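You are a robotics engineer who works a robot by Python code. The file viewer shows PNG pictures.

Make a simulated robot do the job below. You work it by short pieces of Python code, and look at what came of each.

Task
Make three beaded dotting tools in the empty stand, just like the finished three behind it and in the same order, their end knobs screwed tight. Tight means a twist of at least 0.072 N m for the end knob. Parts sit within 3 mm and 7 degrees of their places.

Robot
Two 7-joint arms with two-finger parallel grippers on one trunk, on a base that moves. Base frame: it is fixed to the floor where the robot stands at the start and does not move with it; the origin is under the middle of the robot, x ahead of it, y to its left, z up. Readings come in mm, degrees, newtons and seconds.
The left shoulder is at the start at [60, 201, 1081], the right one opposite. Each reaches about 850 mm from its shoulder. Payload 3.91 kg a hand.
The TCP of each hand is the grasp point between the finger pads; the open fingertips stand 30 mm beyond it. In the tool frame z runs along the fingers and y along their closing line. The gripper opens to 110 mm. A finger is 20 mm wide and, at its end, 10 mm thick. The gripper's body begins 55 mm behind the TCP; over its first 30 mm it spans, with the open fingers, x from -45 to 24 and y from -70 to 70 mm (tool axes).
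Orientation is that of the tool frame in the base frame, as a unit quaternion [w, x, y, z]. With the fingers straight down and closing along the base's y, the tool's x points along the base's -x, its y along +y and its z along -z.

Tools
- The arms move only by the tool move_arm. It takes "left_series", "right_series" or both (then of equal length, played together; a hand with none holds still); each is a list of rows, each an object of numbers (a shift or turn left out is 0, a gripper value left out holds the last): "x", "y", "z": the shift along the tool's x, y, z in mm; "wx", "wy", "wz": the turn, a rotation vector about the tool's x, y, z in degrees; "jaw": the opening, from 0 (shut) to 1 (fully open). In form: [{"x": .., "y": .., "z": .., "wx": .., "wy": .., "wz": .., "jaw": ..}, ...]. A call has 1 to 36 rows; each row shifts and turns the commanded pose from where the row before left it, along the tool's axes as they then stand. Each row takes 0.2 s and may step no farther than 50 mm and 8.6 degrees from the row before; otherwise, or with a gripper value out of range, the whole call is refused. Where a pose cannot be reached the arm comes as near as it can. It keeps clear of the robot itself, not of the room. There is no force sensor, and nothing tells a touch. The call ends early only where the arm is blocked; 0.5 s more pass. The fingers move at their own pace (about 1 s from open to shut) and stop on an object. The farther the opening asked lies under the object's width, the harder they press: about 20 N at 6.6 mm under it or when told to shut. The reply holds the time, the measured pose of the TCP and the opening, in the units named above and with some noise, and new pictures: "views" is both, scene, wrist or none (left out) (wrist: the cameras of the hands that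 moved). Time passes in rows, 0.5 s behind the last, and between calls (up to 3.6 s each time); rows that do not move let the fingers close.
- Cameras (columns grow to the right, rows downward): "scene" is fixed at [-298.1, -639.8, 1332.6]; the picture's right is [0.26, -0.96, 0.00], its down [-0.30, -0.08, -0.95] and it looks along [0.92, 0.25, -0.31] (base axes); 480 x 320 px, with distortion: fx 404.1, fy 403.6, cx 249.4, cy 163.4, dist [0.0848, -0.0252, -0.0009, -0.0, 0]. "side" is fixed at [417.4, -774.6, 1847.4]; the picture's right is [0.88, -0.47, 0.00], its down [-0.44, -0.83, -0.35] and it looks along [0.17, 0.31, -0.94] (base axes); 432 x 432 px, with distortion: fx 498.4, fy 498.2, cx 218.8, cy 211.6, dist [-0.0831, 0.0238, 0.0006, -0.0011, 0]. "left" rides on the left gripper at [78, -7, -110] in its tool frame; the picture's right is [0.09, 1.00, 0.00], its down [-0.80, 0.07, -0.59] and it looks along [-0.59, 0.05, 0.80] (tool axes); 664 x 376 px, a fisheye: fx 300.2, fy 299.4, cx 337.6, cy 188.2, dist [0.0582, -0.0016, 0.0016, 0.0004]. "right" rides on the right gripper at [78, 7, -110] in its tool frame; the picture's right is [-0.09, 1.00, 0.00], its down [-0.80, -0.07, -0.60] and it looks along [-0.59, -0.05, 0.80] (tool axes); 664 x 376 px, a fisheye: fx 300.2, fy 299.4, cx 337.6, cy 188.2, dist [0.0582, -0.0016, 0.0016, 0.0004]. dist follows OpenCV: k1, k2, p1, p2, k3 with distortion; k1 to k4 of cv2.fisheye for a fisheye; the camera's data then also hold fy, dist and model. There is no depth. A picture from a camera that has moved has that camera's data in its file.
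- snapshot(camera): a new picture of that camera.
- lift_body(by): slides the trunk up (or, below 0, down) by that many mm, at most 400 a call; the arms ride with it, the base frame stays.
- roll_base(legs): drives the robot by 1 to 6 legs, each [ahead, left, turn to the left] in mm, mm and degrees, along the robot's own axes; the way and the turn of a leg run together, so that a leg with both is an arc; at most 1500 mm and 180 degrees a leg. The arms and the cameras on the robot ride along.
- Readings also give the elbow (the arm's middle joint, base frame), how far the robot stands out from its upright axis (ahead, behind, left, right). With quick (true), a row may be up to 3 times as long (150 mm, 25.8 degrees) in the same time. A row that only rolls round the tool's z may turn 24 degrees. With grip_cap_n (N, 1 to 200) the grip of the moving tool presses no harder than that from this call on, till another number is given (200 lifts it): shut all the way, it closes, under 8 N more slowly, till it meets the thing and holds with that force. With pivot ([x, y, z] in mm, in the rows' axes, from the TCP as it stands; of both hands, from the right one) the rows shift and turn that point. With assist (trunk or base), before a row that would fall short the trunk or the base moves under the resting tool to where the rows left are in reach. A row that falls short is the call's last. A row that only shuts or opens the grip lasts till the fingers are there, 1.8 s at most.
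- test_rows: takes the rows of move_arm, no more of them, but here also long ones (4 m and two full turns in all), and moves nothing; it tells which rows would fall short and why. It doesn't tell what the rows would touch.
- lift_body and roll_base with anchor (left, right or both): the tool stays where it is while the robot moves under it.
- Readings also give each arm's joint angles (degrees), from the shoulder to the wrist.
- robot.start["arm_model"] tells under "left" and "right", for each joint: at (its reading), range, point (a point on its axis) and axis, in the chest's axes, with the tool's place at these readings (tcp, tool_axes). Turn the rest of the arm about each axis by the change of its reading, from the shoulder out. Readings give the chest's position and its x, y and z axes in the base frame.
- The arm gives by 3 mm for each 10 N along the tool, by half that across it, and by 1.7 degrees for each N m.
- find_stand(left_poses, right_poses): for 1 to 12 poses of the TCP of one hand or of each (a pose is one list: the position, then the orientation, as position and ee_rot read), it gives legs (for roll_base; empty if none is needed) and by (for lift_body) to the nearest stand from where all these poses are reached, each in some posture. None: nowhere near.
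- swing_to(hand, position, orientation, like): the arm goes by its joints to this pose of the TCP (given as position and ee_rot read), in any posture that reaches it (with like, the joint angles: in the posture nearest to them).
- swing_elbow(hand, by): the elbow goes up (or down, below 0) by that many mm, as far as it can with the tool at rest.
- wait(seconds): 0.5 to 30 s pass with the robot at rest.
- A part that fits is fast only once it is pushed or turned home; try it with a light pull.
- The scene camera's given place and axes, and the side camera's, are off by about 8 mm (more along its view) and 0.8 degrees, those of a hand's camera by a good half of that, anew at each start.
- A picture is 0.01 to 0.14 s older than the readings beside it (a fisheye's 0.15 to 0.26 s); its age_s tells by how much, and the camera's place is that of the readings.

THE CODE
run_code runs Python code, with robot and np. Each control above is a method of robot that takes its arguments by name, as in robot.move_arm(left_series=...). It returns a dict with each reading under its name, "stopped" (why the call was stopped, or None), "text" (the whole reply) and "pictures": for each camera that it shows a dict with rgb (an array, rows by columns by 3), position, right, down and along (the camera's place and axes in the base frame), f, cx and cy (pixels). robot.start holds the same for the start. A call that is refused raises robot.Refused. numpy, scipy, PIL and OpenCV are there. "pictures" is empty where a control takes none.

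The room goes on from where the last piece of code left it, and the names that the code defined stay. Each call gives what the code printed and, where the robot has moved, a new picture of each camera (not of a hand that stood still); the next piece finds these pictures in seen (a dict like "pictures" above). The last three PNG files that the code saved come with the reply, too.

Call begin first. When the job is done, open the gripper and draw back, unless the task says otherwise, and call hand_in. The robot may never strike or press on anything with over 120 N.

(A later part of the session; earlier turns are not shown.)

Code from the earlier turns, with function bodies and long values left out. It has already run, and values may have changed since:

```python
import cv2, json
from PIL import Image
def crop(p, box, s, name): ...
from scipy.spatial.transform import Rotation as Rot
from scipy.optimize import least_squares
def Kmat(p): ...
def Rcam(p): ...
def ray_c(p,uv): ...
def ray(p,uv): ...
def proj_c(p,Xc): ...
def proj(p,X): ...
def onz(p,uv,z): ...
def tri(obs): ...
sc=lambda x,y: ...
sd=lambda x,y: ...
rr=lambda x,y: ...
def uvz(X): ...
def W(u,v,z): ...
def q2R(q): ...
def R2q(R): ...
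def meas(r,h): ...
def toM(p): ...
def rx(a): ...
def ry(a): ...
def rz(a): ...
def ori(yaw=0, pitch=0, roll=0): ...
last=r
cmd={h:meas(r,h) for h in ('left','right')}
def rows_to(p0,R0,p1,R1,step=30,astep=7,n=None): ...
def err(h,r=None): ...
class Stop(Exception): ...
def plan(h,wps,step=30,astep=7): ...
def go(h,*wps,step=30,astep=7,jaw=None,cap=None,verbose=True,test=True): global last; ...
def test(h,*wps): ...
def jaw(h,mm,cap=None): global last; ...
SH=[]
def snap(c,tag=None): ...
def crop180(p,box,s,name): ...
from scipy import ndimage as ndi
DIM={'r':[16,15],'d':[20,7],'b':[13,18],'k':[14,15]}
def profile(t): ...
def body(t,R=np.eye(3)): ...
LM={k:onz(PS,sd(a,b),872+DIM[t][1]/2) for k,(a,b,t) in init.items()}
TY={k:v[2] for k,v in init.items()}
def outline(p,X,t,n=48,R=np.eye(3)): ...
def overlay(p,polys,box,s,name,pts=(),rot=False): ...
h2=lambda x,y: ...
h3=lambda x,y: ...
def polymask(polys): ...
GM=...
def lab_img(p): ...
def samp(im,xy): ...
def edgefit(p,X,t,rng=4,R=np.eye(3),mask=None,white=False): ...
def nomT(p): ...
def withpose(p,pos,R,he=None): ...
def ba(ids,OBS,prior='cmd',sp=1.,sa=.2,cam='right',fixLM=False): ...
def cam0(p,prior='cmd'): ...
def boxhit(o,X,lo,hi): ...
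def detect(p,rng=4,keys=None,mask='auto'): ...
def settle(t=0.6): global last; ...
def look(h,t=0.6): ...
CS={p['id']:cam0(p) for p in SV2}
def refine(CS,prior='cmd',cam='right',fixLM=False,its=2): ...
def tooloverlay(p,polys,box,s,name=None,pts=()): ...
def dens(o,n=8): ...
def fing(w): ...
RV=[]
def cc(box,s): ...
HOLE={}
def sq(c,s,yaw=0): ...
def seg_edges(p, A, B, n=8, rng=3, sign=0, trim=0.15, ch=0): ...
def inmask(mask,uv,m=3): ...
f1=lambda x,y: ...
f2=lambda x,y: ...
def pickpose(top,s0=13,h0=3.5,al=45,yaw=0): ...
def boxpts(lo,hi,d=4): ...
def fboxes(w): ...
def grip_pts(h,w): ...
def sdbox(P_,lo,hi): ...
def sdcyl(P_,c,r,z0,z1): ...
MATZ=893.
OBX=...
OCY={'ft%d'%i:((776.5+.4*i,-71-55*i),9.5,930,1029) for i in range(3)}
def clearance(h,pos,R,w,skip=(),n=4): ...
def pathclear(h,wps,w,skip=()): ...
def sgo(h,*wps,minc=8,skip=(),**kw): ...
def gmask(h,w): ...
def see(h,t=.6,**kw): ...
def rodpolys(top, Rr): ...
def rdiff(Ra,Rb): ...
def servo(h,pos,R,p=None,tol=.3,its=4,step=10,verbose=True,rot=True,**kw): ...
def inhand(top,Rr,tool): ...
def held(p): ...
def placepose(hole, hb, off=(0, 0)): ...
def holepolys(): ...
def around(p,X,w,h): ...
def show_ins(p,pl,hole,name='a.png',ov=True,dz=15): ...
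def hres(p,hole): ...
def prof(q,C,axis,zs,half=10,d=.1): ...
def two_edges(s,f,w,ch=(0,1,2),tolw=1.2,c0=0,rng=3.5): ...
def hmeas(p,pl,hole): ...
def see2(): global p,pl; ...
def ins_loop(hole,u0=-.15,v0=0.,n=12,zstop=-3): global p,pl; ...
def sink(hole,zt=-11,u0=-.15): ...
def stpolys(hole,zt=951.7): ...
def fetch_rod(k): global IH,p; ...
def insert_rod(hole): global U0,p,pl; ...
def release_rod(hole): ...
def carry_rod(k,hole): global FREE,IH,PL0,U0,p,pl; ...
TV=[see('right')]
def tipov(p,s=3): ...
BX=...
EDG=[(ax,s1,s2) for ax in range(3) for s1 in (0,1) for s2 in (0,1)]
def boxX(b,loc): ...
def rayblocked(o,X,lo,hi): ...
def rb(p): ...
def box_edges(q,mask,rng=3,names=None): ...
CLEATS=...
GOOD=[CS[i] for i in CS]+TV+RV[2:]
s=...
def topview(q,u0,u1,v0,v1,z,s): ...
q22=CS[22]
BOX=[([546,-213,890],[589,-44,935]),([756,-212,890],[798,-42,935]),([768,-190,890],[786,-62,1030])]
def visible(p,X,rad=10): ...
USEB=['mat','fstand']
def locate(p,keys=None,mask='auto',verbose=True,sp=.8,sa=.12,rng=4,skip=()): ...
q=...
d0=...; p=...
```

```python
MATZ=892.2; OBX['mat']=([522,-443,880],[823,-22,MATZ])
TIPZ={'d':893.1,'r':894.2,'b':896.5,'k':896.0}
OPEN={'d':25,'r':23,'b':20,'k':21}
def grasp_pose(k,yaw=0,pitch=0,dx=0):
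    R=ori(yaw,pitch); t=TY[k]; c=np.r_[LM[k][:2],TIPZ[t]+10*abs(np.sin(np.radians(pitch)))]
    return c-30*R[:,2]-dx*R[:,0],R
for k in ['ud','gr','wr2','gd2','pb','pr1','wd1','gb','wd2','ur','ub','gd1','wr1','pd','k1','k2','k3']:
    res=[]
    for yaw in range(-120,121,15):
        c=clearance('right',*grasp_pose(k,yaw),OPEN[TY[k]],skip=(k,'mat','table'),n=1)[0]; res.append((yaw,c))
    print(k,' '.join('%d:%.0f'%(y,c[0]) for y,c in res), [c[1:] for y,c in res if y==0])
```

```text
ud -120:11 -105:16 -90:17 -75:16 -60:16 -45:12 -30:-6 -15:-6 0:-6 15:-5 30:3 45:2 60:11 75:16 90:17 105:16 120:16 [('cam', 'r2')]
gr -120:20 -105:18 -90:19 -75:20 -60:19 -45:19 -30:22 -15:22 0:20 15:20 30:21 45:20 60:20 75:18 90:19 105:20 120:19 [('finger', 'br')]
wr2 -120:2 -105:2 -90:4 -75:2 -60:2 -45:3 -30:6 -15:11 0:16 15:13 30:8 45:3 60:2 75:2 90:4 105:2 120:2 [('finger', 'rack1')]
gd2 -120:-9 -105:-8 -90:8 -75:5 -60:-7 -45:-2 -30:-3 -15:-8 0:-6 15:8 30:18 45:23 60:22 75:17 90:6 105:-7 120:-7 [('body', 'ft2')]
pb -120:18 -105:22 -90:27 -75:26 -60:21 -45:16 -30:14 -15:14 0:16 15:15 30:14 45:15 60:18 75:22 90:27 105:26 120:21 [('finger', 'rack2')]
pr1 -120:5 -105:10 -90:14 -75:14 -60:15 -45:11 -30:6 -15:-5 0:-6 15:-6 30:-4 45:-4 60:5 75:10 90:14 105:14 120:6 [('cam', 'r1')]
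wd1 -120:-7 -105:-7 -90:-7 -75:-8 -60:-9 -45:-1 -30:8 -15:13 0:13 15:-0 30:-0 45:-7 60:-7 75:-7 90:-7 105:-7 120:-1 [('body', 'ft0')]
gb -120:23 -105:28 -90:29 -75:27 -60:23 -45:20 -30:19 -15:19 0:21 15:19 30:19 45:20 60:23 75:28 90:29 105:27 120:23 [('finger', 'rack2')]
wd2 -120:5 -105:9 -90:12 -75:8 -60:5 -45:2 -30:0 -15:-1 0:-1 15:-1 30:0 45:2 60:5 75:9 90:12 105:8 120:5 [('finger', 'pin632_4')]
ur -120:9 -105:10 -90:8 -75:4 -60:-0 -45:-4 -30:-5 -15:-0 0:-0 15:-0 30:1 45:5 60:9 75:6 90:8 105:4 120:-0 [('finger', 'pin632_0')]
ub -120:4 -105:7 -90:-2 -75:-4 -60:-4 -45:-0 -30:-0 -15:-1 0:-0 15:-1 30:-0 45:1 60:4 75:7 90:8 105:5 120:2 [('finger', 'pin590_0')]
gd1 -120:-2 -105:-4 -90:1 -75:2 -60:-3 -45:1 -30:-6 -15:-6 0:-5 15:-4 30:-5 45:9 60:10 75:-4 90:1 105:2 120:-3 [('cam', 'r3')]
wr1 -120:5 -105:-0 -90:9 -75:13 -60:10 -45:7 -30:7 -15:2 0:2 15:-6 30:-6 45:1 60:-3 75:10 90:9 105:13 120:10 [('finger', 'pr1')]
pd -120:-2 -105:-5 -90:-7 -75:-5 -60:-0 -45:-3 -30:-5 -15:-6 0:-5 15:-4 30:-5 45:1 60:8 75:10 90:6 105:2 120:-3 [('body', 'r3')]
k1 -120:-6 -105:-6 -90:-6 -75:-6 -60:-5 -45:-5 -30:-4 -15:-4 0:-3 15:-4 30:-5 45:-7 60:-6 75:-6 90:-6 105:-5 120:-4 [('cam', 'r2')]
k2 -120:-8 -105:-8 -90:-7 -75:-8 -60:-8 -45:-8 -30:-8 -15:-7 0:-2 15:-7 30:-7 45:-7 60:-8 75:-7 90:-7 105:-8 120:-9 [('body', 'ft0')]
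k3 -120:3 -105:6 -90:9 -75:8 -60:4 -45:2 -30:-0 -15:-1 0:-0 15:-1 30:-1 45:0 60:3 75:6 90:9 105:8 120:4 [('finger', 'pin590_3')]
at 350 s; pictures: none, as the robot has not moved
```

```python
sgo('right',[680,-200,1080],([620,-220,1110],ori(60,20)),([600,-150,1130],ori(90,50)),jaw=110,minc=5,skip=('mat',))
jaw('left',20)
sgo('left',([590,20,1060],ori(0,0)))
def boxpolys(lo,hi): 
    return [dens([(x,lo[1],lo[2]),(x,hi[1],lo[2]),(x,hi[1],hi[2]),(x,lo[1],hi[2])]) for x in (lo[0],hi[0])]+[dens([(lo[0],y,z),(hi[0],y,z)]) for y in (lo[1],hi[1]) for z in (lo[2],hi[2])]
def gview(q,tool,plane,ext,s=4):
    a,b=np.meshgrid(np.arange(ext[0],ext[1],1/s),np.arange(ext[2],ext[3],1/s))
    Xt=np.stack([a,np.full_like(a,plane[1]),b],-1) if plane[0]=='y' else np.stack([np.full_like(a,plane[1]),a,b],-1)
    im=samp(q['rgb'],proj(q,tool[0]+Xt.reshape(-1,3)@tool[1].T).reshape(*a.shape,2)); im=(255*(im/255.)**.6).astype(np.uint8).copy()
    for x in range(-200,200,20):
        if ext[0]<=x<ext[1]: cv2.line(im,(int((x-ext[0])*s),0),(int((x-ext[0])*s),2000),(255,0,0) if x else (0,0,255),1); cv2.putText(im,str(x),(int((x-ext[0])*s)+2,12),0,.4,(255,255,0))
        if ext[2]<=x<ext[3]: cv2.line(im,(0,int((x-ext[2])*s)),(2000,int((x-ext[2])*s)),(255,0,0),1); cv2.putText(im,str(x),(2,int((x-ext[2])*s)-2),0,.4,(255,255,0))
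    return im
ga=cam0(look('right'),'meas'); ta=meas(last,'left')
Image.fromarray(gview(ga,ta,('y',0),(-90,130,-190,45))).save('a.png')
sgo('left',([590,50,1060],ori(90,0)))
gb_=cam0(look('right'),'meas'); tb=meas(last,'left')
Image.fromarray(gview(gb_,tb,('x',24),(-110,110,-190,45))).save('b.png')
crop180(ga,(130,0,560,280),3,'c.png')
```

```text
right at [ 600. -150. 1130.] err [ 0.28 -0.24  0.5 ] [ 0.01 -0.06 -0.1 ] w 109.9 J [17.7, 25.5, 35.9, 95.3, 17.1, 56.6, -84.0] chestz 1080.5
left at [ 590.   20. 1060.] err [-0.05  0.06  2.3 ] [ 0.    0.   -0.21] w 20.2 J [-10.8, 25.3, 10.8, 95.0, -25.0, 69.4, 31.2] chestz 1080.5
left at [ 590.   50. 1060.] err [-0.69  1.68  1.5 ] [-0.23 -0.12  0.22] w 20.2 J [-20.7, 23.0, -7.5, 96.1, -17.9, 66.8, 111.4] chestz 1080.5
at 364 s; pictures: scene, right, left, side, a.png, b.png, c.png
```

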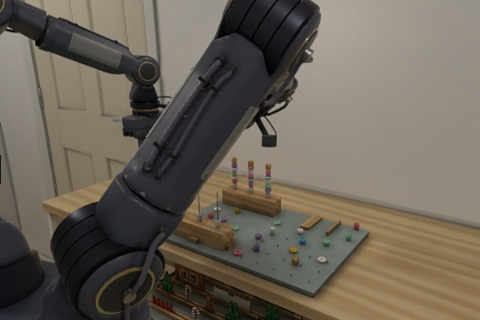

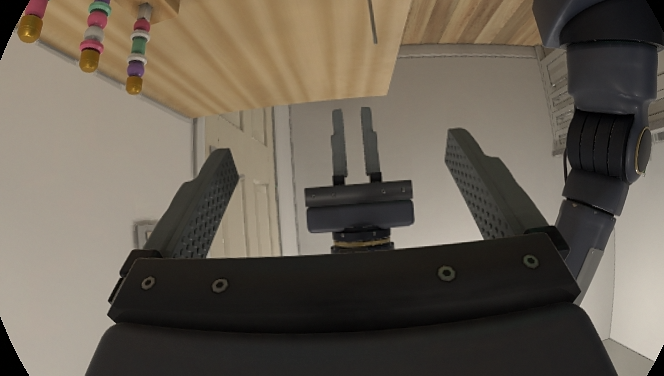

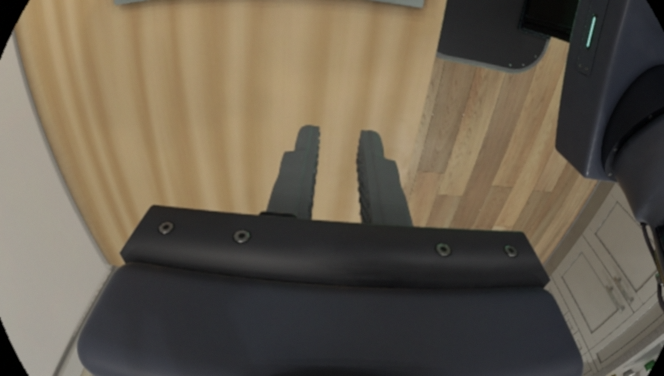

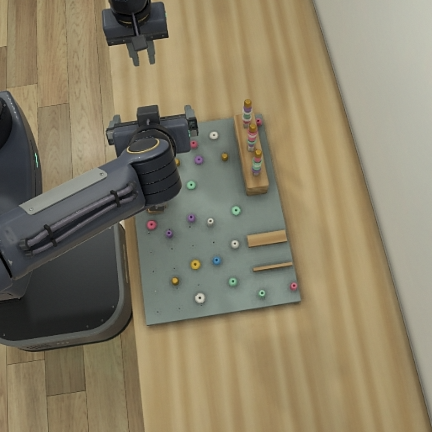

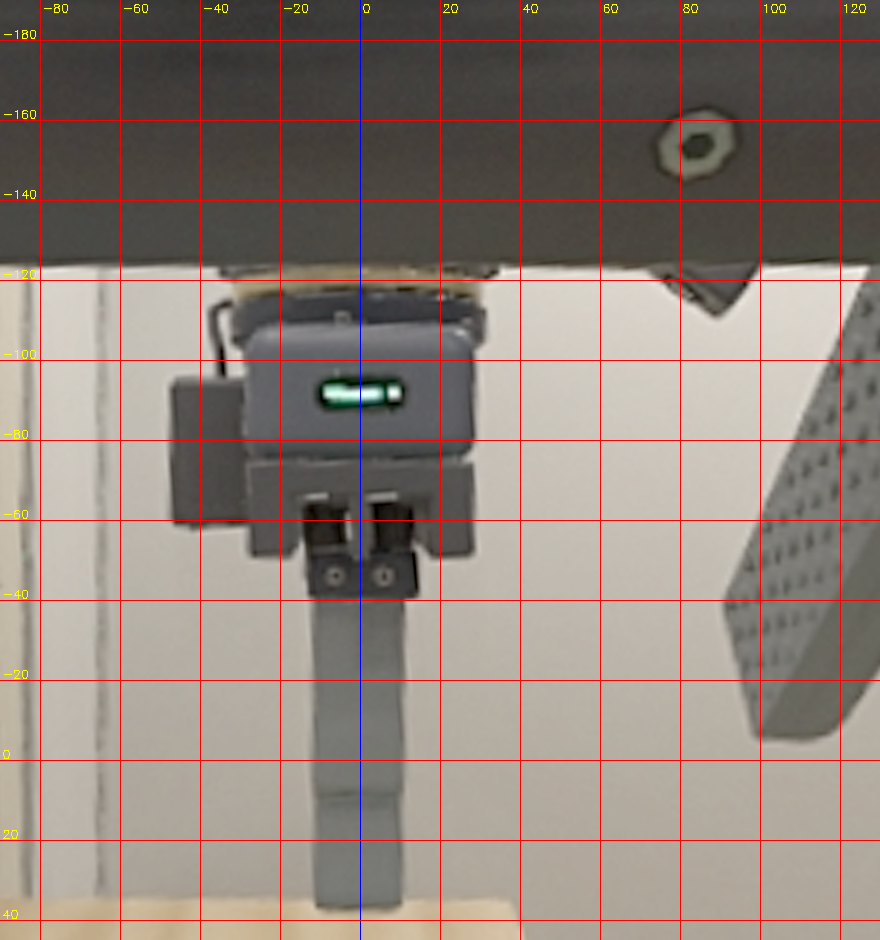

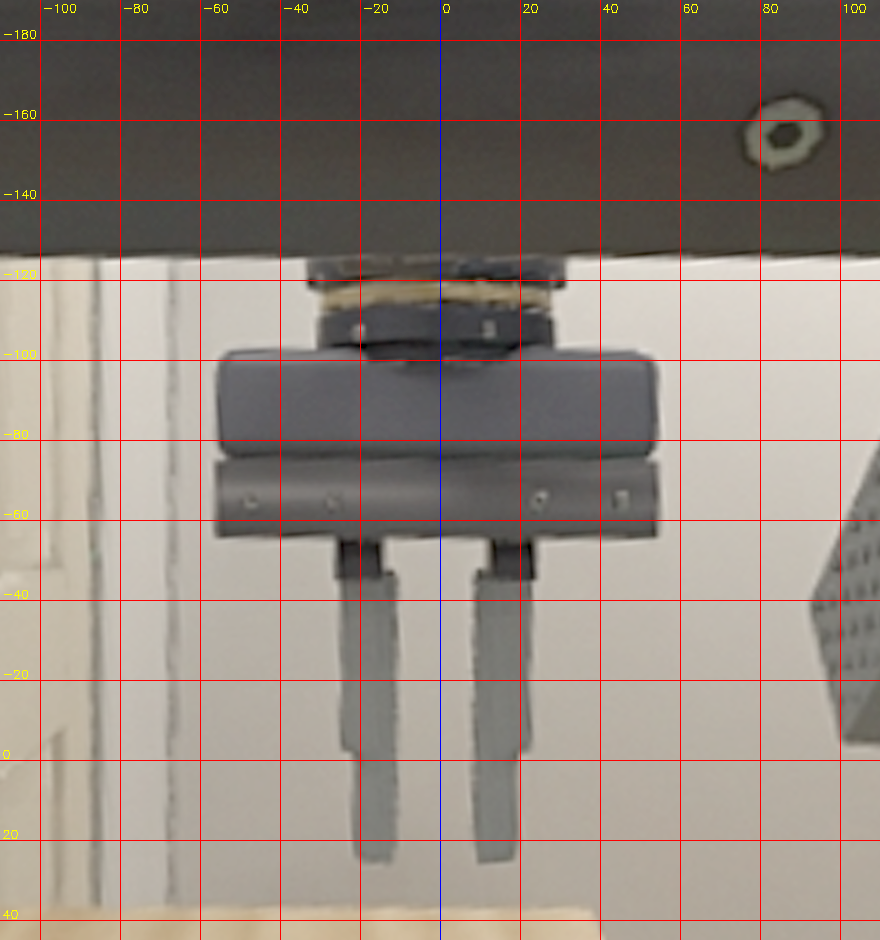

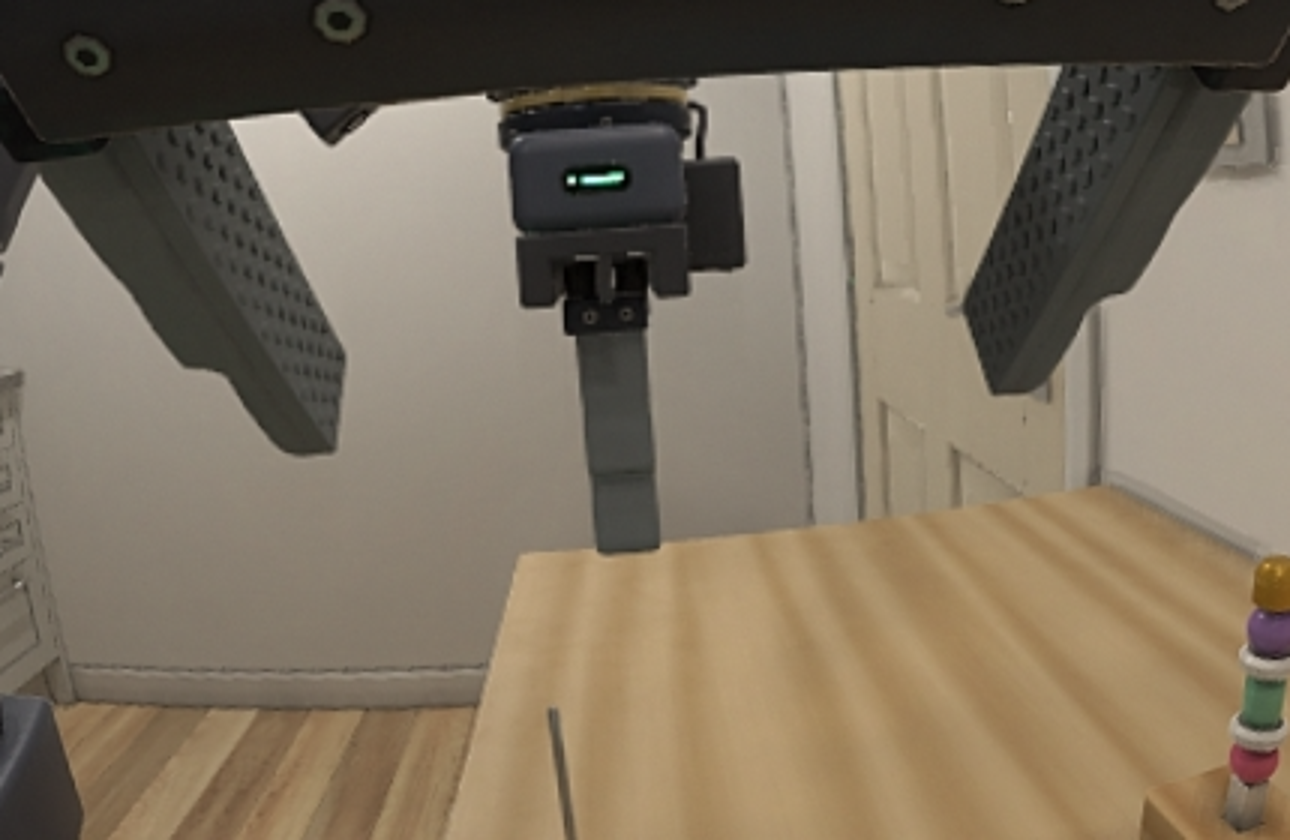

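```python
sgo('left',([540,170,1080],ori(0,0)),verbose=False)
def fboxes(w):
    out=[]
    for s in (-1,1):
        for (a,b,z0,z1,xx) in ((w/2+.3,w/2+11,2,30,10),(w/2+.3,w/2+15,-45,3,10),(w/2+2,w/2+16,-56,-44,13)):
            out.append(([-xx,min(s*a,s*b),z0],[xx,max(s*a,s*b),z1]))
    return out
def cylpts(r,z0,z1,d=6): 
    a=np.linspace(0,2*np.pi,int(2*np.pi*r/d),endpoint=False); return np.vstack([np.c_[r*np.cos(a),r*np.sin(a),np.full(len(a),z)] for z in np.arange(z0,z1+1,d)])
BODY=np.vstack([boxpts([-24.5,-56,-104],[24.5,56,-55],3),boxpts([-46,-45,-96],[-24,45,-57],3),cylpts(35,-135,-104),cylpts(52,-260,-135,8)])
from functools import lru_cache
@lru_cache(64)
def grip_pts(h,w):
    yc=7 if h=='right' else -7
    return {'finger':np.vstack([boxpts(lo,hi,2) for lo,hi in fboxes(w)]),'body':BODY,'cam':np.vstack([boxpts([62,yc-22,-150],[115,yc+22,-98],3),boxpts([30,yc-8,-175],[100,yc+8,-135],4)])}
for i,k in ((1,'h1'),(2,'h2'),(3,'h3')):
    OCY['r%d'%i]=(HOLE[k][:2]+[0,-.7],3,930,1021); OCY['rh%d'%i]=(HOLE[k][:2]+[0,-.7],7,930,952)
for i in range(3):
    OCY['ft%d'%i]=((776.5+.3*i,-71-55*i),9.4,930,1013.5); OCY['fk%d'%i]=((776.5+.3*i,-71-55*i),7,1010,1029)
def clearance(h,pos,R,w,skip=(),n=4):
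    res=[]
    for nm,g in grip_pts(h,round(float(w))).items():
        P_=pos+g@R.T; lo_,hi_=P_.min(0),P_.max(0)
        far=lambda lo,hi:np.linalg.norm(np.maximum(np.maximum(np.array(lo)-hi_,lo_-np.array(hi)),0))>40
        for k,(lo,hi) in OBX.items():
            if k not in skip and not far(lo,hi): res.append((sdbox(P_,lo,hi).min(),nm,k))
        for k,a in OCY.items():
            if k not in skip and not far([a[0][0]-a[1],a[0][1]-a[1],a[2]],[a[0][0]+a[1],a[0][1]+a[1],a[3]]): res.append((sdcyl(P_,*a).min(),nm,k))
        for k,X in LM.items():
            if k not in skip and not far(X-10,X+10): res.append((sdcyl(P_,X,DIM[TY[k]][0]/2,MATZ,MATZ+DIM[TY[k]][1]+.5).min(),nm,k))
    res.append((40,'-','-')); res.sort(); return [(round(float(a),1),b,c) for a,b,c in res[:n]]
def vclear(k,yaw,pitch=0,h='right',dx=0):
    p0,R=grasp_pose(k,yaw,pitch,dx)
    return min(clearance(h,p0+[0,0,z],R,OPEN[TY[k]],skip=(k,'mat','table'),n=1)[0] for z in (0,20,40,70,100))
for k in ['ud','gr','wr2','gd2','pb','pr1','wd1','gb','wd2','ur','ub','gd1','wr1','pd','k1','k2','k3']:
    res=[(yaw,vclear(k,yaw)) for yaw in range(-120,121,15)]
    print(k,' '.join('%d:%.0f'%(y,c[0]) for y,c in res), max(res,key=lambda a:a[1][0]))
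```

```text
ud -120:11 -105:16 -90:17 -75:16 -60:16 -45:12 -30:0 -15:0 0:0 15:0 30:4 45:2 60:11 75:16 90:17 105:16 120:16 (-90, (17.4, 'finger', 'k1'))
gr -120:20 -105:18 -90:19 -75:20 -60:19 -45:19 -30:22 -15:22 0:20 15:21 30:22 45:20 60:20 75:18 90:19 105:20 120:19 (-15, (22.4, 'finger', 'br'))
wr2 -120:2 -105:2 -90:4 -75:2 -60:2 -45:3 -30:6 -15:11 0:16 15:13 30:8 45:3 60:2 75:2 90:4 105:2 120:2 (0, (16.1, 'finger', 'rack1'))
gd2 -120:-7 -105:-5 -90:12 -75:12 -60:7 -45:12 -30:11 -15:7 0:6 15:7 30:17 45:22 60:21 75:16 90:6 105:8 120:7 (45, (21.6, 'body', 'ft2'))
pb -120:18 -105:22 -90:27 -75:26 -60:21 -45:16 -30:14 -15:14 0:16 15:15 30:14 45:15 60:18 75:22 90:27 105:26 120:21 (-90, (27.3, 'finger', 'rack2'))
pr1 -120:5 -105:10 -90:14 -75:17 -60:15 -45:11 -30:6 -15:2 0:1 15:1 30:1 45:1 60:5 75:10 90:14 105:17 120:15 (-75, (16.9, 'finger', 'wd1'))
wd1 -120:-3 -105:2 -90:2 -75:-2 -60:0 -45:-2 -30:7 -15:12 0:12 15:8 30:-1 45:-1 60:-3 75:2 90:2 105:-2 120:5 (0, (12.1, 'body', 'ft0'))
gb -120:23 -105:28 -90:29 -75:27 -60:23 -45:20 -30:19 -15:19 0:21 15:19 30:19 45:20 60:23 75:28 90:29 105:27 120:23 (-90, (29.1, 'finger', 'gr'))
wd2 -120:5 -105:8 -90:12 -75:8 -60:5 -45:2 -30:-0 -15:-1 0:-1 15:-1 30:-0 45:2 60:5 75:8 90:12 105:8 120:5 (-90, (11.8, 'finger', 'pin632_4'))
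ur -120:9 -105:11 -90:8 -75:4 -60:-0 -45:-1 -30:-0 -15:-0 0:-0 15:-0 30:1 45:5 60:9 75:11 90:8 105:4 120:-0 (-105, (11.1, 'finger', 'wb'))
ub -120:4 -105:7 -90:5 -75:4 -60:2 -45:-0 -30:-0 -15:-1 0:-0 15:-1 30:-0 45:1 60:4 75:7 90:8 105:5 120:2 (90, (8.1, 'finger', 'pin590_0'))
gd1 -120:14 -105:15 -90:19 -75:20 -60:7 -45:7 -30:0 -15:0 0:0 15:0 30:0 45:15 60:23 75:15 90:19 105:20 120:15 (60, (22.8, 'body', 'r3'))
wr1 -120:5 -105:10 -90:14 -75:18 -60:15 -45:12 -30:7 -15:2 0:2 15:1 30:1 45:1 60:2 75:10 90:14 105:18 120:15 (-75, (17.8, 'finger', 'pr1'))
pd -120:3 -105:0 -90:0 -75:2 -60:-0 -45:-1 -30:-1 -15:-1 0:-1 15:-1 30:-0 45:4 60:9 75:10 90:6 105:2 120:-1 (75, (10.1, 'finger', 'pin548_0'))
k1 -120:-2 -105:-2 -90:-1 -75:-2 -60:-2 -45:2 -30:3 -15:3 0:5 15:4 30:6 45:3 60:1 75:-2 90:-1 105:-2 120:-2 (30, (5.9, 'body', 'r1'))
k2 -120:-8 -105:-8 -90:-8 -75:-8 -60:-9 -45:-8 -30:-7 -15:-3 0:-3 15:-6 30:-8 45:-9 60:-8 75:-8 90:-8 105:-8 120:-5 (-15, (-3.1, 'body', 'ft1'))
k3 -120:2 -105:6 -90:9 -75:7 -60:4 -45:2 -30:-0 -15:-1 0:-0 15:-1 30:-1 45:0 60:2 75:6 90:9 105:7 120:4 (-90, (8.8, 'finger', 'pin590_3'))
at 367 s; pictures: scene, left, side
```

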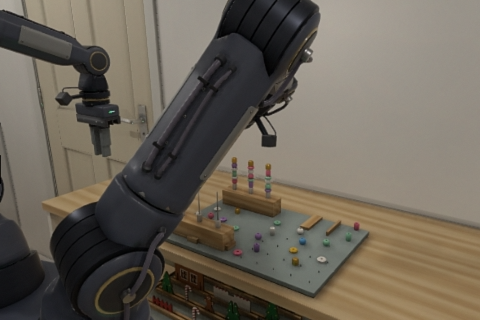

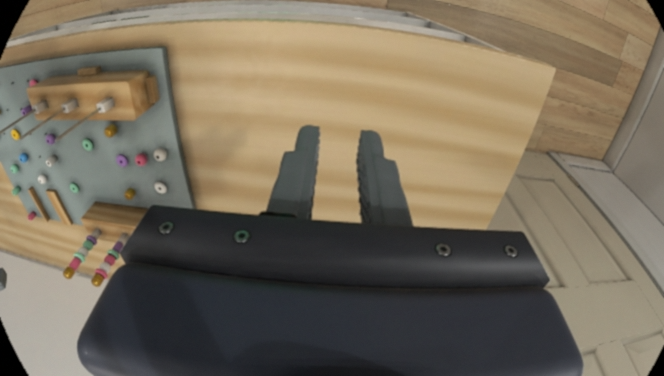

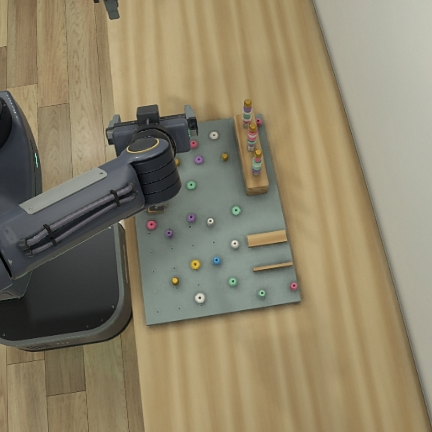

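```python
SAFEZ=1090
def travel(pos,R,jaw_=None,minc=6,skip=()):
    c,Rc=cmd['right']; wps=[]
    if c[2]<SAFEZ-1: wps.append([c[0],c[1],SAFEZ])
    # turn by way of yaw 0 when the turn is large
    a=np.degrees(np.linalg.norm(Rot.from_matrix(Rc.T@R).as_rotvec())); top=np.array([pos[0],pos[1],max(SAFEZ,pos[2])])
    if a>120: wps.append(((top+[c[0],c[1],SAFEZ])/2,ori(0)))
    wps.append((top,R))
    sgo('right',*wps,step=35,astep=8,verbose=False,minc=-3 if c[2]<1000 else minc,skip=skip)
    if jaw_ is not None: jaw('right',jaw_)
    if pos[2]<top[2]: sgo('right',(pos,R),step=25,verbose=False,minc=minc,skip=skip)
def beadmeas(p,k):
    e=edgefit(p,LM[k],TY[k],3,white=k[0]=='w')
    return (onz(p,e['uv'],LM[k][2]),e) if e else (None,None)
def approach(k,yaw,pitch=0,dx=0,minc=4):
    global p
    p0,R=grasp_pose(k,yaw,pitch,dx); sk=(k,'mat','table')
    travel(p0+[0,0,38],R,OPEN[TY[k]],minc=minc,skip=sk)
    p=see('right',skip=(k,)); X,e=beadmeas(p,k); print('bead re-measured',X-LM[k],'rms %.2f grow %.2f'%(e['rms'],e['grow']))
    assert np.abs(X-LM[k]).max()<2
    p=servo('right',p0+[0,0,DIM[TY[k]][1]+2],R,p,its=1,step=8,skip=(k,))
    p=servo('right',p0+[0,0,4],R,p,its=1,step=5,rot=False,skip=(k,))
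    for i in range(7):
        d=p0-p['tool'][0]; dt=R.T@d
        if abs(dt[0])<.9 and abs(dt[1])<.45 and -.6<d[2]<.9: break
        g=1 if i==0 else .7
        go('right',cmd['right'][0]+d*g,step=2,verbose=False); p=see('right',verbose=False,skip=(k,))
        print('  res(tool)',R.T@(p['tool'][0]-p0),p['nlm'])
    return p
def bview(p,X,t,s=8,R=np.eye(3),sz=(80,80)):
    return overlay(p,[outline(p,X,t,R=R)[0]],around(p,X,*sz),s,None,[proj(p,X+R@[0,0,DIM[t][1]/2])],rot=True)
DIM['d']=[18.5,7];DIM['r']=[16,14.4];DIM['k']=[13.3,16]
p=approach('ud',-90)
Image.fromarray(bview(p,LM['ud'],'d',10)).save('a.png')
```

```text
loc 218 4 20 d [-1.13 -0.37 -0.02 -0.05 -0.08 -0.07] rms 0.26
bead re-measured [-0.08 -0.02  0.  ] rms 0.14 grow 0.08
  moved [  0.36  -1.12 -28.88] -> res [-0.42  0.05 -0.15] [-0.12  0.15 -0.1 ] nlm (3, 19) meas-true [ 0.07  0.4  -0.35]
  moved [ 0.42 -0.05 -4.85] -> res [-0.2   0.22 -0.02] [-0.12  0.16 -0.09] nlm (2, 18) meas-true [0.36 0.62 0.52]
  res(tool) [ 0.06 -0.75  0.37] (2, 18)
  res(tool) [ 0.04 -0.76  0.35] (1, 18)
  res(tool) [-0.6  -0.16 -0.  ] (2, 16)
at 383 s; pictures: scene, right, side, a.png
```

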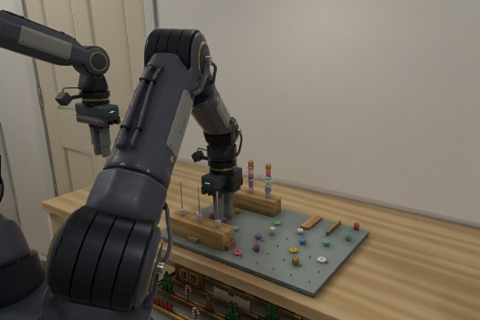

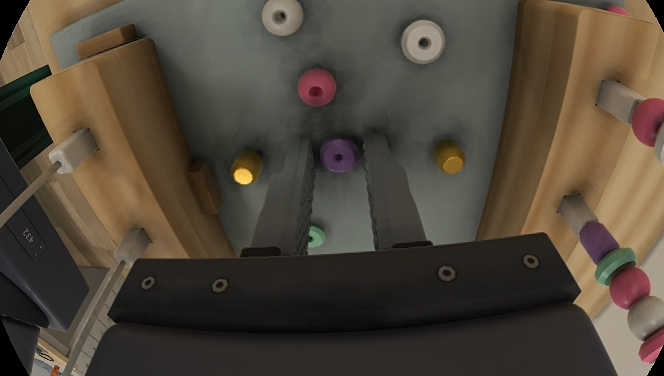

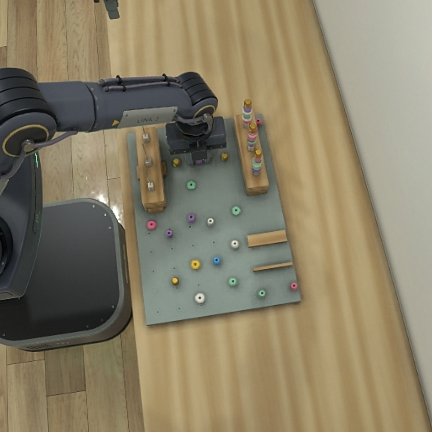

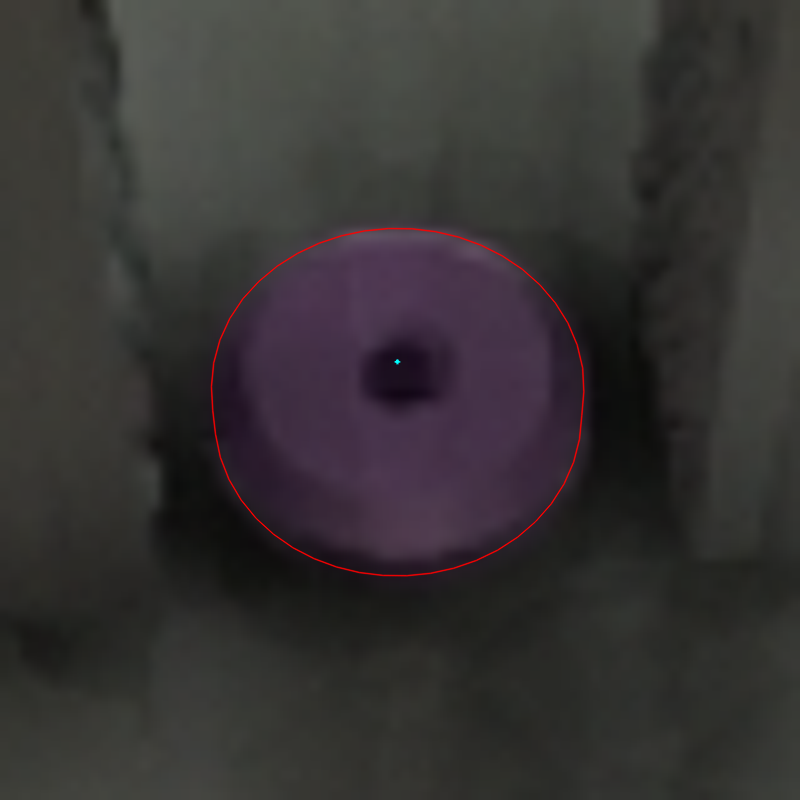

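```python
def toolcam(p): return withpose(p,np.zeros(3),np.eye(3))
RUP=np.diag([-1.,1,-1])  # bead upright in tool frame
def inhand_fit(p,B,t,white=False,Rb=RUP):
    q=toolcam(p); e=edgefit(q,B,t,3,R=Rb,white=white)
    d=ray(q,e['uv']); X=q['position']+d*(B[2]-q['position'][2])/d[2]
    return X,e
def grab(k,cap=10):
    global p,HB,HT,HK,HR
    t=TY[k]; pre=p
    w=jaw('right',0,cap=cap); p=see('right',skip=(k,)); print('width',w)
    HR=p['tool'][1].T@rz(0)   # bead axes in the tool frame
    B=p['tool'][1].T@(LM[k]-p['tool'][0]); print('expected in hand',B); B[1]=0
    im1=bview(toolcam(p),B,t,7,HR)
    go('right',cmd['right'][0]+[0,0,10],step=2.5,verbose=False); go('right',cmd['right'][0]+[0,0,25],step=12,verbose=False)
    PICKED[k]=LM.pop(k)
    p=see('right',verbose=False); X,e=inhand_fit(p,B,t,k[0]=='w',HR); print('in hand',X,'rms %.2f grow %.2f'%(e['rms'],e['grow']),'w',p['w'])
    HB,HT,HK=X,t,k
    Image.fromarray(np.hstack([im1,bview(toolcam(p),X,t,7,HR)])).save('a.png')
PICKED={}
grab('ud')
```

```text
loc 224 2 17 d [-0.39  1.14 -0.32  0.01 -0.03 -0.03] rms 0.46
width 18.2
expected in hand [ 0.1  -0.02 26.75]
in hand [ 0.63 -0.2  26.75] rms 0.13 grow 0.31 w 18.2
at 388 s; pictures: scene, right, side, a.png
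```

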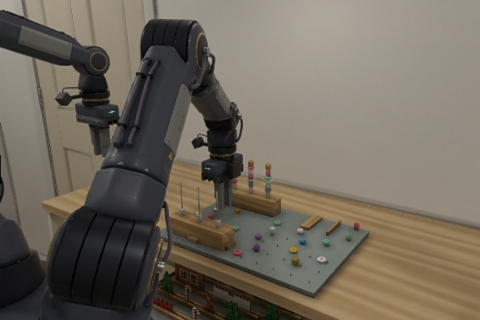

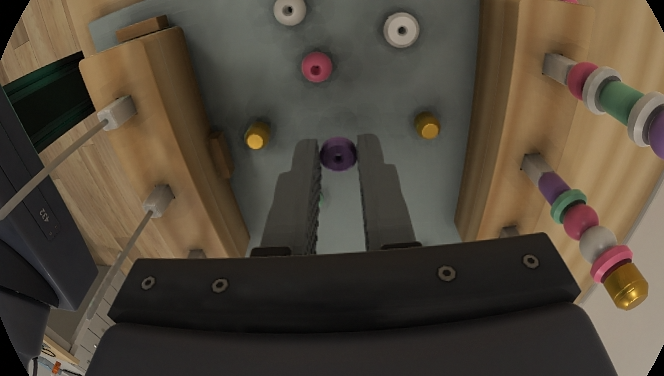

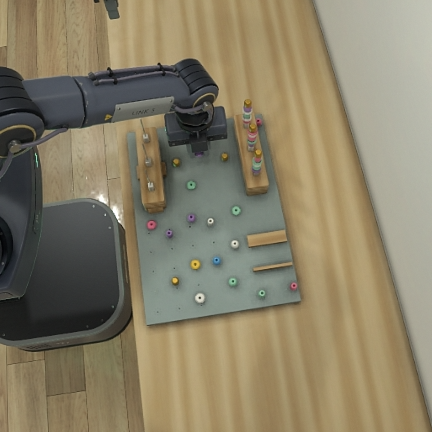

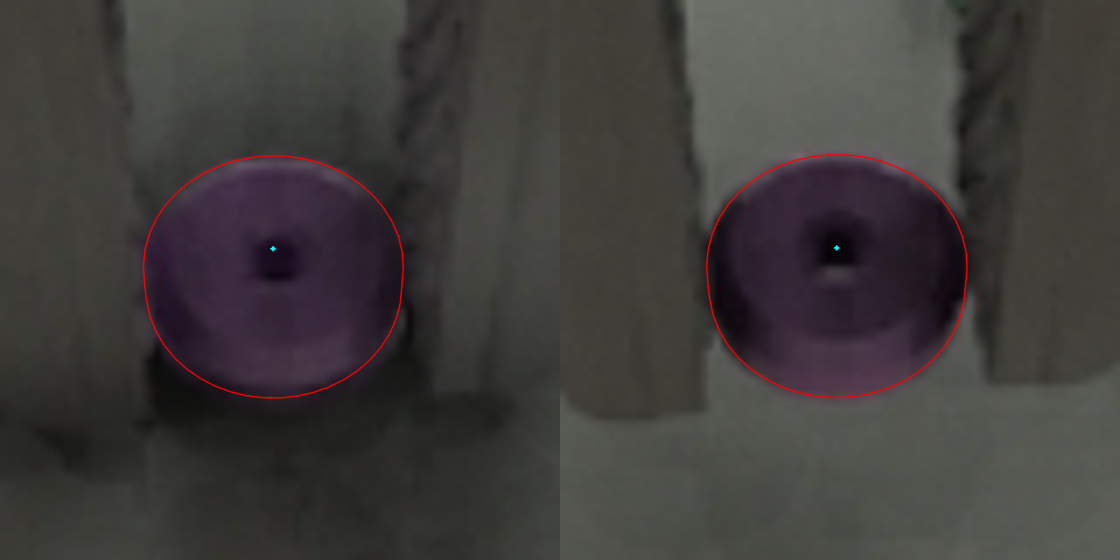

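```python
TIP={i:np.r_[HOLE['h%d'%i][:2]+[0,-.7],1020.] for i in (1,2,3)}
def thread_pose(i,h,yaw=0,off=(0,0)):
    # h: height of bead's bottom above the rod's tip
    R=rz(yaw)@HR.T; R=rz(yaw-np.degrees(np.arctan2(-R[0,1],R[1,1])))@R
    c=TIP[i]+[off[0],off[1],h+DIM[HT][1]/2]; return c-R@HB,R
p1,R1=thread_pose(3,18); print(p1,R1)
travel(p1,R1)
sgo('left',([610,10,1050],ori(-97,40)),jaw=110,verbose=False)
p=see('right'); p=servo('right',p1,R1,p,its=1); pl=see('left')
def tview(p,i,s=8,sz=(90,120),ov=True,dz=0):
    X=p['tool'][0]+p['tool'][1]@HB
    return overlay(p,[outline(p,X,HT,R=p['tool'][1]@HR)[0]] if ov else [],around(p,TIP[i]+[0,0,dz],*sz),s,None,[proj(p,TIP[i]),proj(p,TIP[i]-[0,0,30])] if ov else [],rot=True)
def lview(pl,p,i,s=12,sz=(50,80)):
    X=p['tool'][0]+p['tool'][1]@HB
    return overlay(pl,[outline(pl,X,HT,R=p['tool'][1]@HR)[0]],around(pl,TIP[i],*sz),s,None,[proj(pl,TIP[i]),proj(pl,TIP[i]-[0,0,20])],rot=True)
Image.fromarray(np.hstack([tview(p,3),lview(pl,p,3)])).save('a.png')
```

```text
[ 568.15 -183.66 1068.26] [[-1.  0.  0.]
 [ 0.  1.  0.]
 [-0.  0. -1.]]
loc 226 12 71 d [ 0.42  0.38 -0.25 -0.03 -0.04  0.01] rms 0.09
  moved [ 1.17 -2.37  0.9 ] -> res [ 0.27  0.14 -0.61] [-0.05 -0.32  0.02] nlm (13, 73) meas-true [-0.34  0.27 -0.35]
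loc 228 13 34 d [-0.77 -1.05  0.58 -0.1  -0.12  0.13] rms 0.25
at 398 s; pictures: scene, right, left, side, a.png
```

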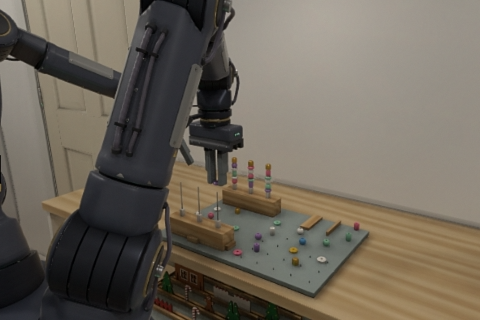

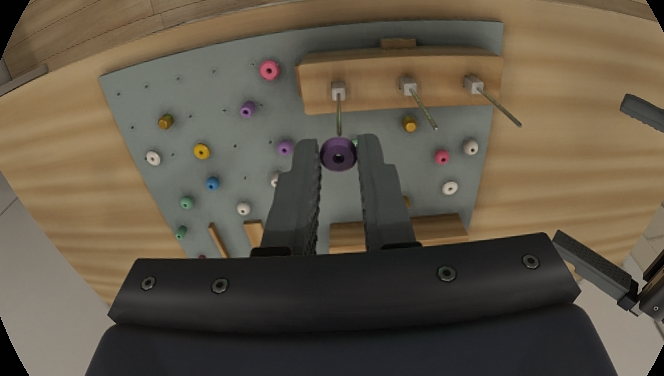

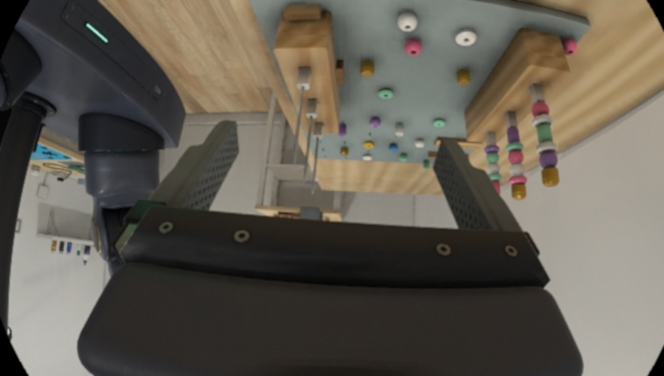

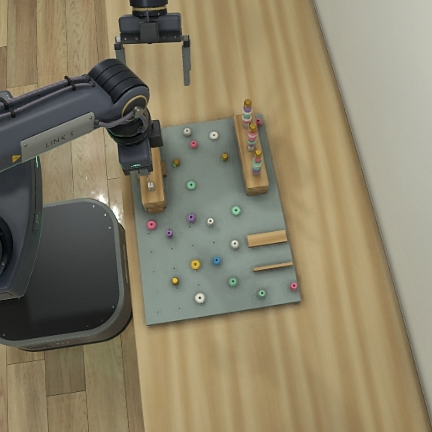

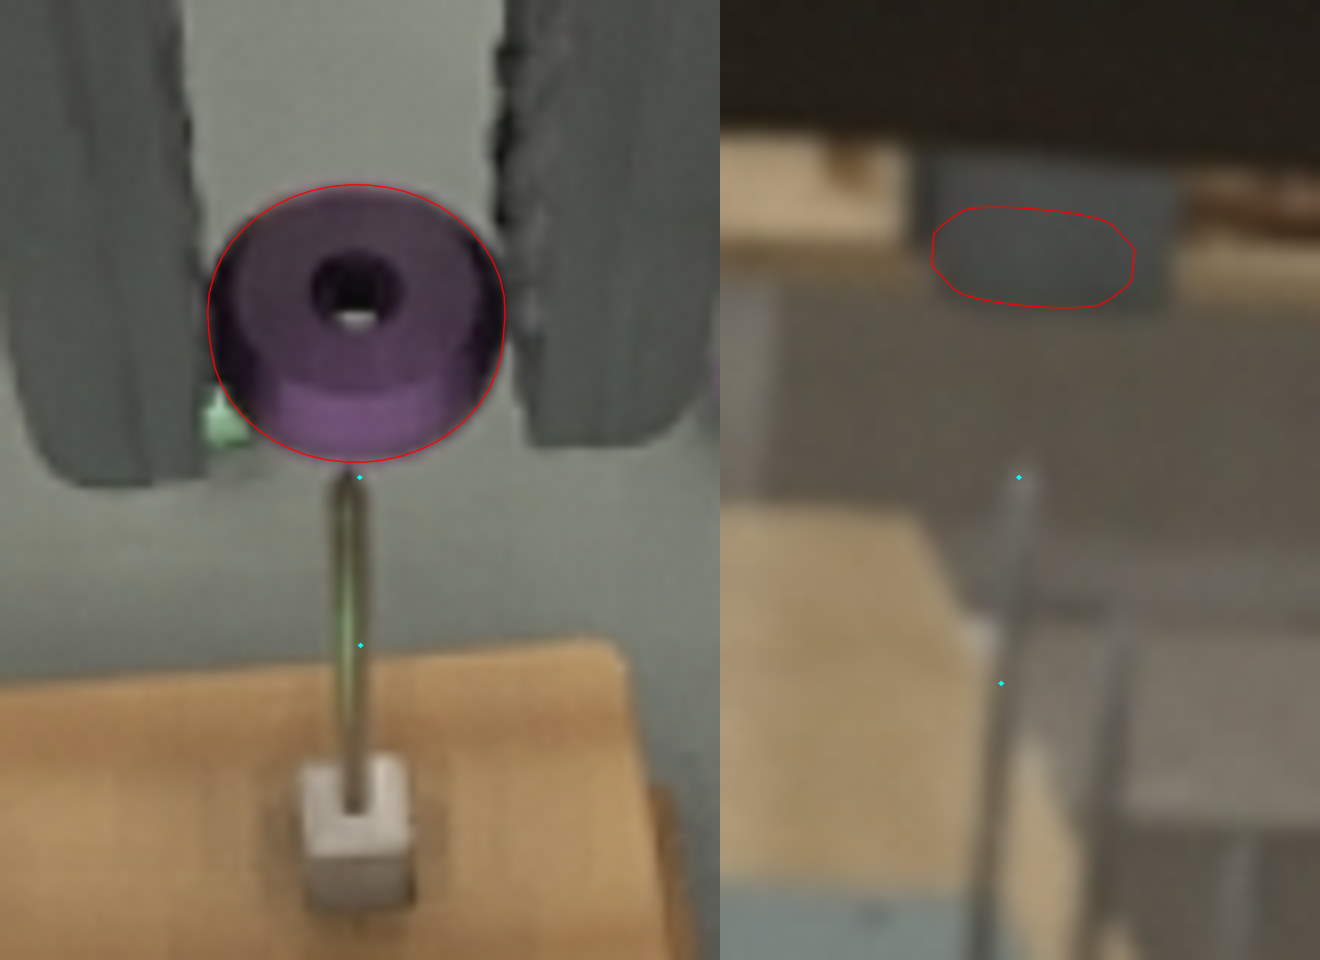

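```python
def shaft_plane(q,i,z0=1006,z1=1016,rng=3):
    # lateral offset of the shaft across the line of sight, near its top
    T=TIP[i]; d=T-q['position']; d[2]=0; d/=np.linalg.norm(d); ax=np.array([-d[1],d[0],0])
    s,f=prof(q,np.r_[T[:2],0],ax,np.linspace(z0,z1,12),half=7,d=.05)
    g=ndi.gaussian_filter1d(f,4,axis=0,order=1,mode='nearest')/.05
    best=(-1,)
    for c in np.arange(-rng,rng,.05):
        t=np.arange(.9,2.0,.1); a=np.stack([np.interp(c-t,s,g[:,k]) for k in range(3)],1); b=np.stack([np.interp(c+t,s,g[:,k]) for k in range(3)],1)
        sc_=-(a*b).sum()
        if sc_>best[0]: best=(sc_,c)
    return ax,best[1]+ax@T,best[1],np.sqrt(max(best[0],0)/11)
def fit_tip(i,views,**kw):
    ms=[shaft_plane(q,i,**kw) for q in views]
    A=np.array([m[0][:2] for m in ms]); b=np.array([m[1] for m in ms]); x=np.linalg.lstsq(A,b,rcond=None)[0]
    print('tip',i,x,'was',TIP[i][:2],'offs',[round(m[2],2) for m in ms],'score',[round(m[3],1) for m in ms],'res',A@x-b)
    return x
v0=p; vs=[p]
for yaw in (50,-50,0):
    p1,R1=thread_pose(3,20,yaw); sgo('right',(p1+cmd['right'][0]-p['tool'][0],R1),verbose=False); p=see('right'); vs.append(p)
x=fit_tip(3,vs); fit_tip(3,[vs[0],pl]); fit_tip(3,vs[1:3])
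TIP[3][:2]=x
Image.fromarray(np.hstack([tview(q,3,6,(70,110)) for q in vs[1:]])).save('a.png')
```

```text
loc 229 11 53 d [-0.47 -0.07 -0.01  0.02  0.   -0.08] rms 0.12
loc 230 9 63 d [-0.23  0.34 -0.95 -0.02  0.08 -0.  ] rms 0.08
loc 231 13 72 d [ 0.34  0.45  0.9   0.03 -0.01 -0.05] rms 0.11
tip 3 [ 567.76 -183.32] was [ 567.55 -183.81] offs [np.float64(0.8), np.float64(-0.2), np.float64(0.05), np.float64(0.7)] score [np.float64(16.2), np.float64(5.1), np.float64(10.0), np.float64(12.5)] res [-0.3   0.38  0.4  -0.19]
tip 3 [ 566.33 -182.89] was [ 567.55 -183.81] offs [np.float64(0.8), np.float64(-1.35)] score [np.float64(16.2), np.float64(0.7)] res [-0.  0.]
tip 3 [ 567.7  -183.93] was [ 567.55 -183.81] offs [np.float64(-0.2), np.float64(0.05)] score [np.float64(5.1), np.float64(10.0)] res [0. 0.]
at 407 s; pictures: scene, right, side, a.png
```

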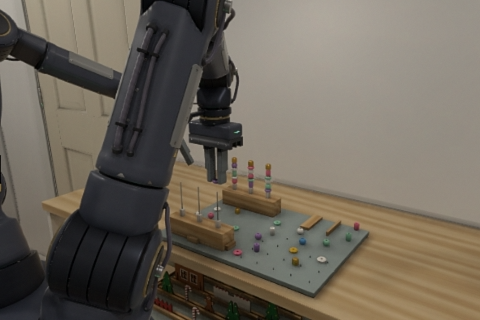

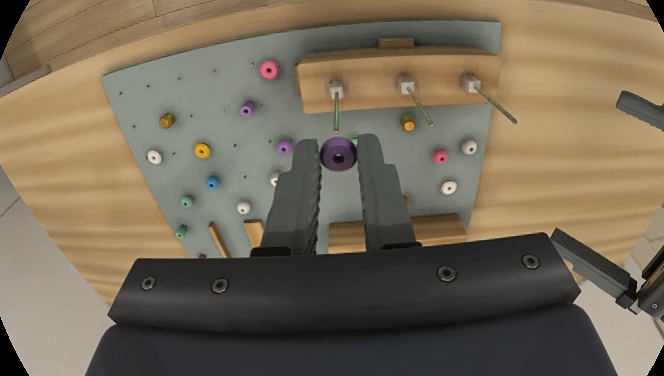

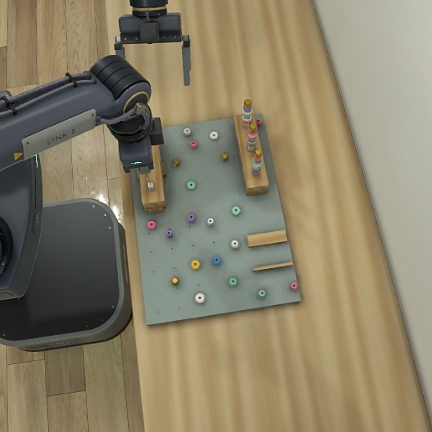

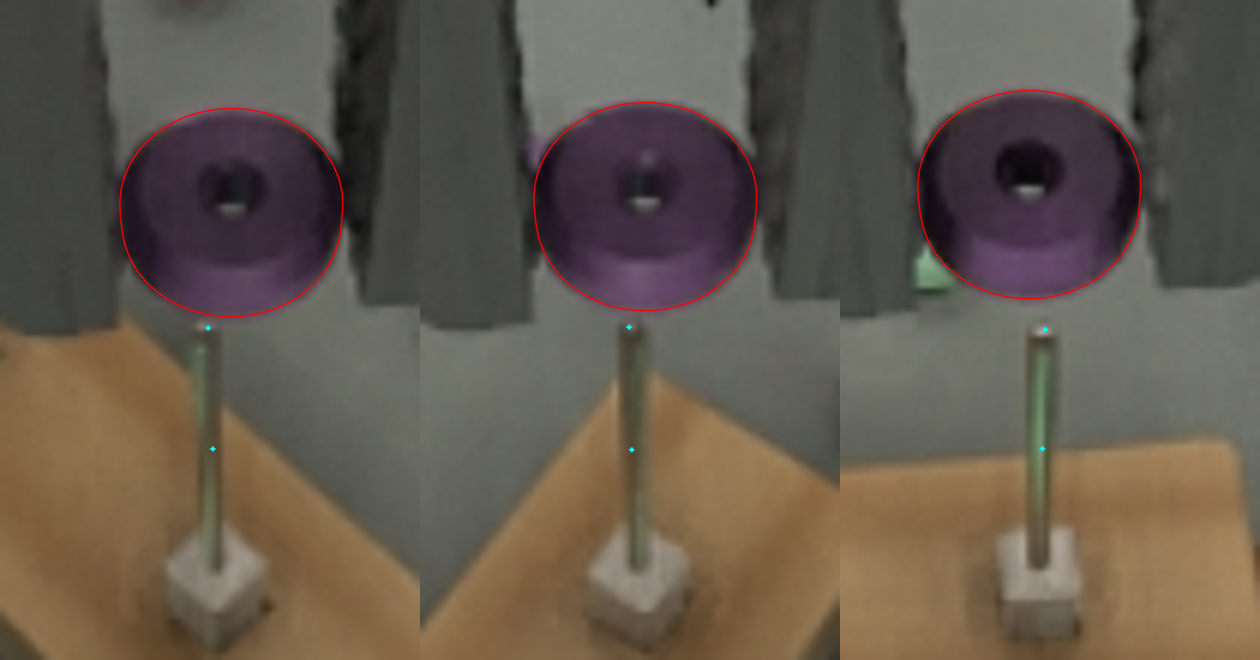

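```python
TIP[3][:2]=[567.7,-183.15]
def bres(p,i):
    X=p['tool'][0]+p['tool'][1]@HB; ax=p['tool'][1]@HR[:,2]
    return X-ax*DIM[HT][1]/2-TIP[i]
def align(i,h=3,tol=.55,n=8):
    global p
    for j in range(n):
        e=bres(p,i)-[0,0,h]
        if max(abs(e[0]),abs(e[1]))<tol and -1.2<e[2]<1.5: print('  aligned',e); return True
        g=1 if np.abs(e).max()>2.5 else .65
        go('right',cmd['right'][0]-e*g,step=3,verbose=False); p=see('right',verbose=False); print('  res',bres(p,i),p['nlm'])
    return False
def down(i,d,step=1.):
    global p
    go('right',cmd['right'][0]+[0,0,-d],step=step,verbose=False); p=see('right',verbose=False)
    X,e=inhand_fit(p,HB,HT,HK[0]=='w',HR)
    print('  res',bres(p,i),'true-cmd',p['tool'][0]-cmd['right'][0],'slip',X-HB,'w',p['w']); return X-HB
p1,R1=thread_pose(3,8); p=servo('right',p1,R1,p,its=1,step=5)
ok=align(3); print(p['tool'][0]-cmd['right'][0])
ims=[tview(p,3,6,(70,110))]
if ok:
    for d in (5,5,8):
        s_=down(3,d); ims.append(tview(p,3,6,(70,110),False))
        if np.abs(s_).max()>1: break
Image.fromarray(np.hstack(ims)).save('a.png')
```

```text
moved [ -1.27  -1.46 -12.84] -> res [-0.66 -0.6   0.05] [-0.07 -0.11 -0.07] nlm (13, 71) meas-true [-0.82  0.33 -0.31]
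  res [-0.09 -0.75  2.73] (12, 71)
  res [ 0.89 -0.27  3.21] (13, 70)
  res [-0.18 -0.21  2.68] (13, 68)
  aligned [-0.18 -0.21 -0.32]
[ 0.07  0.31 -0.05]
  res [-0.45  0.99 -3.16] true-cmd [-0.21  1.51 -0.88] slip [-0.04 -0.02  0.  ] w 18.2
  res [-0.76  0.39 -6.63] true-cmd [-0.5   0.91  0.65] slip [-0.06  0.03  0.  ] w 18.2
  res [ -0.23   0.44 -15.02] true-cmd [0.02 0.96 0.26] slip [-0.03  0.02  0.  ] w 18.2
at 418 s; pictures: scene, right, side, a.png
```

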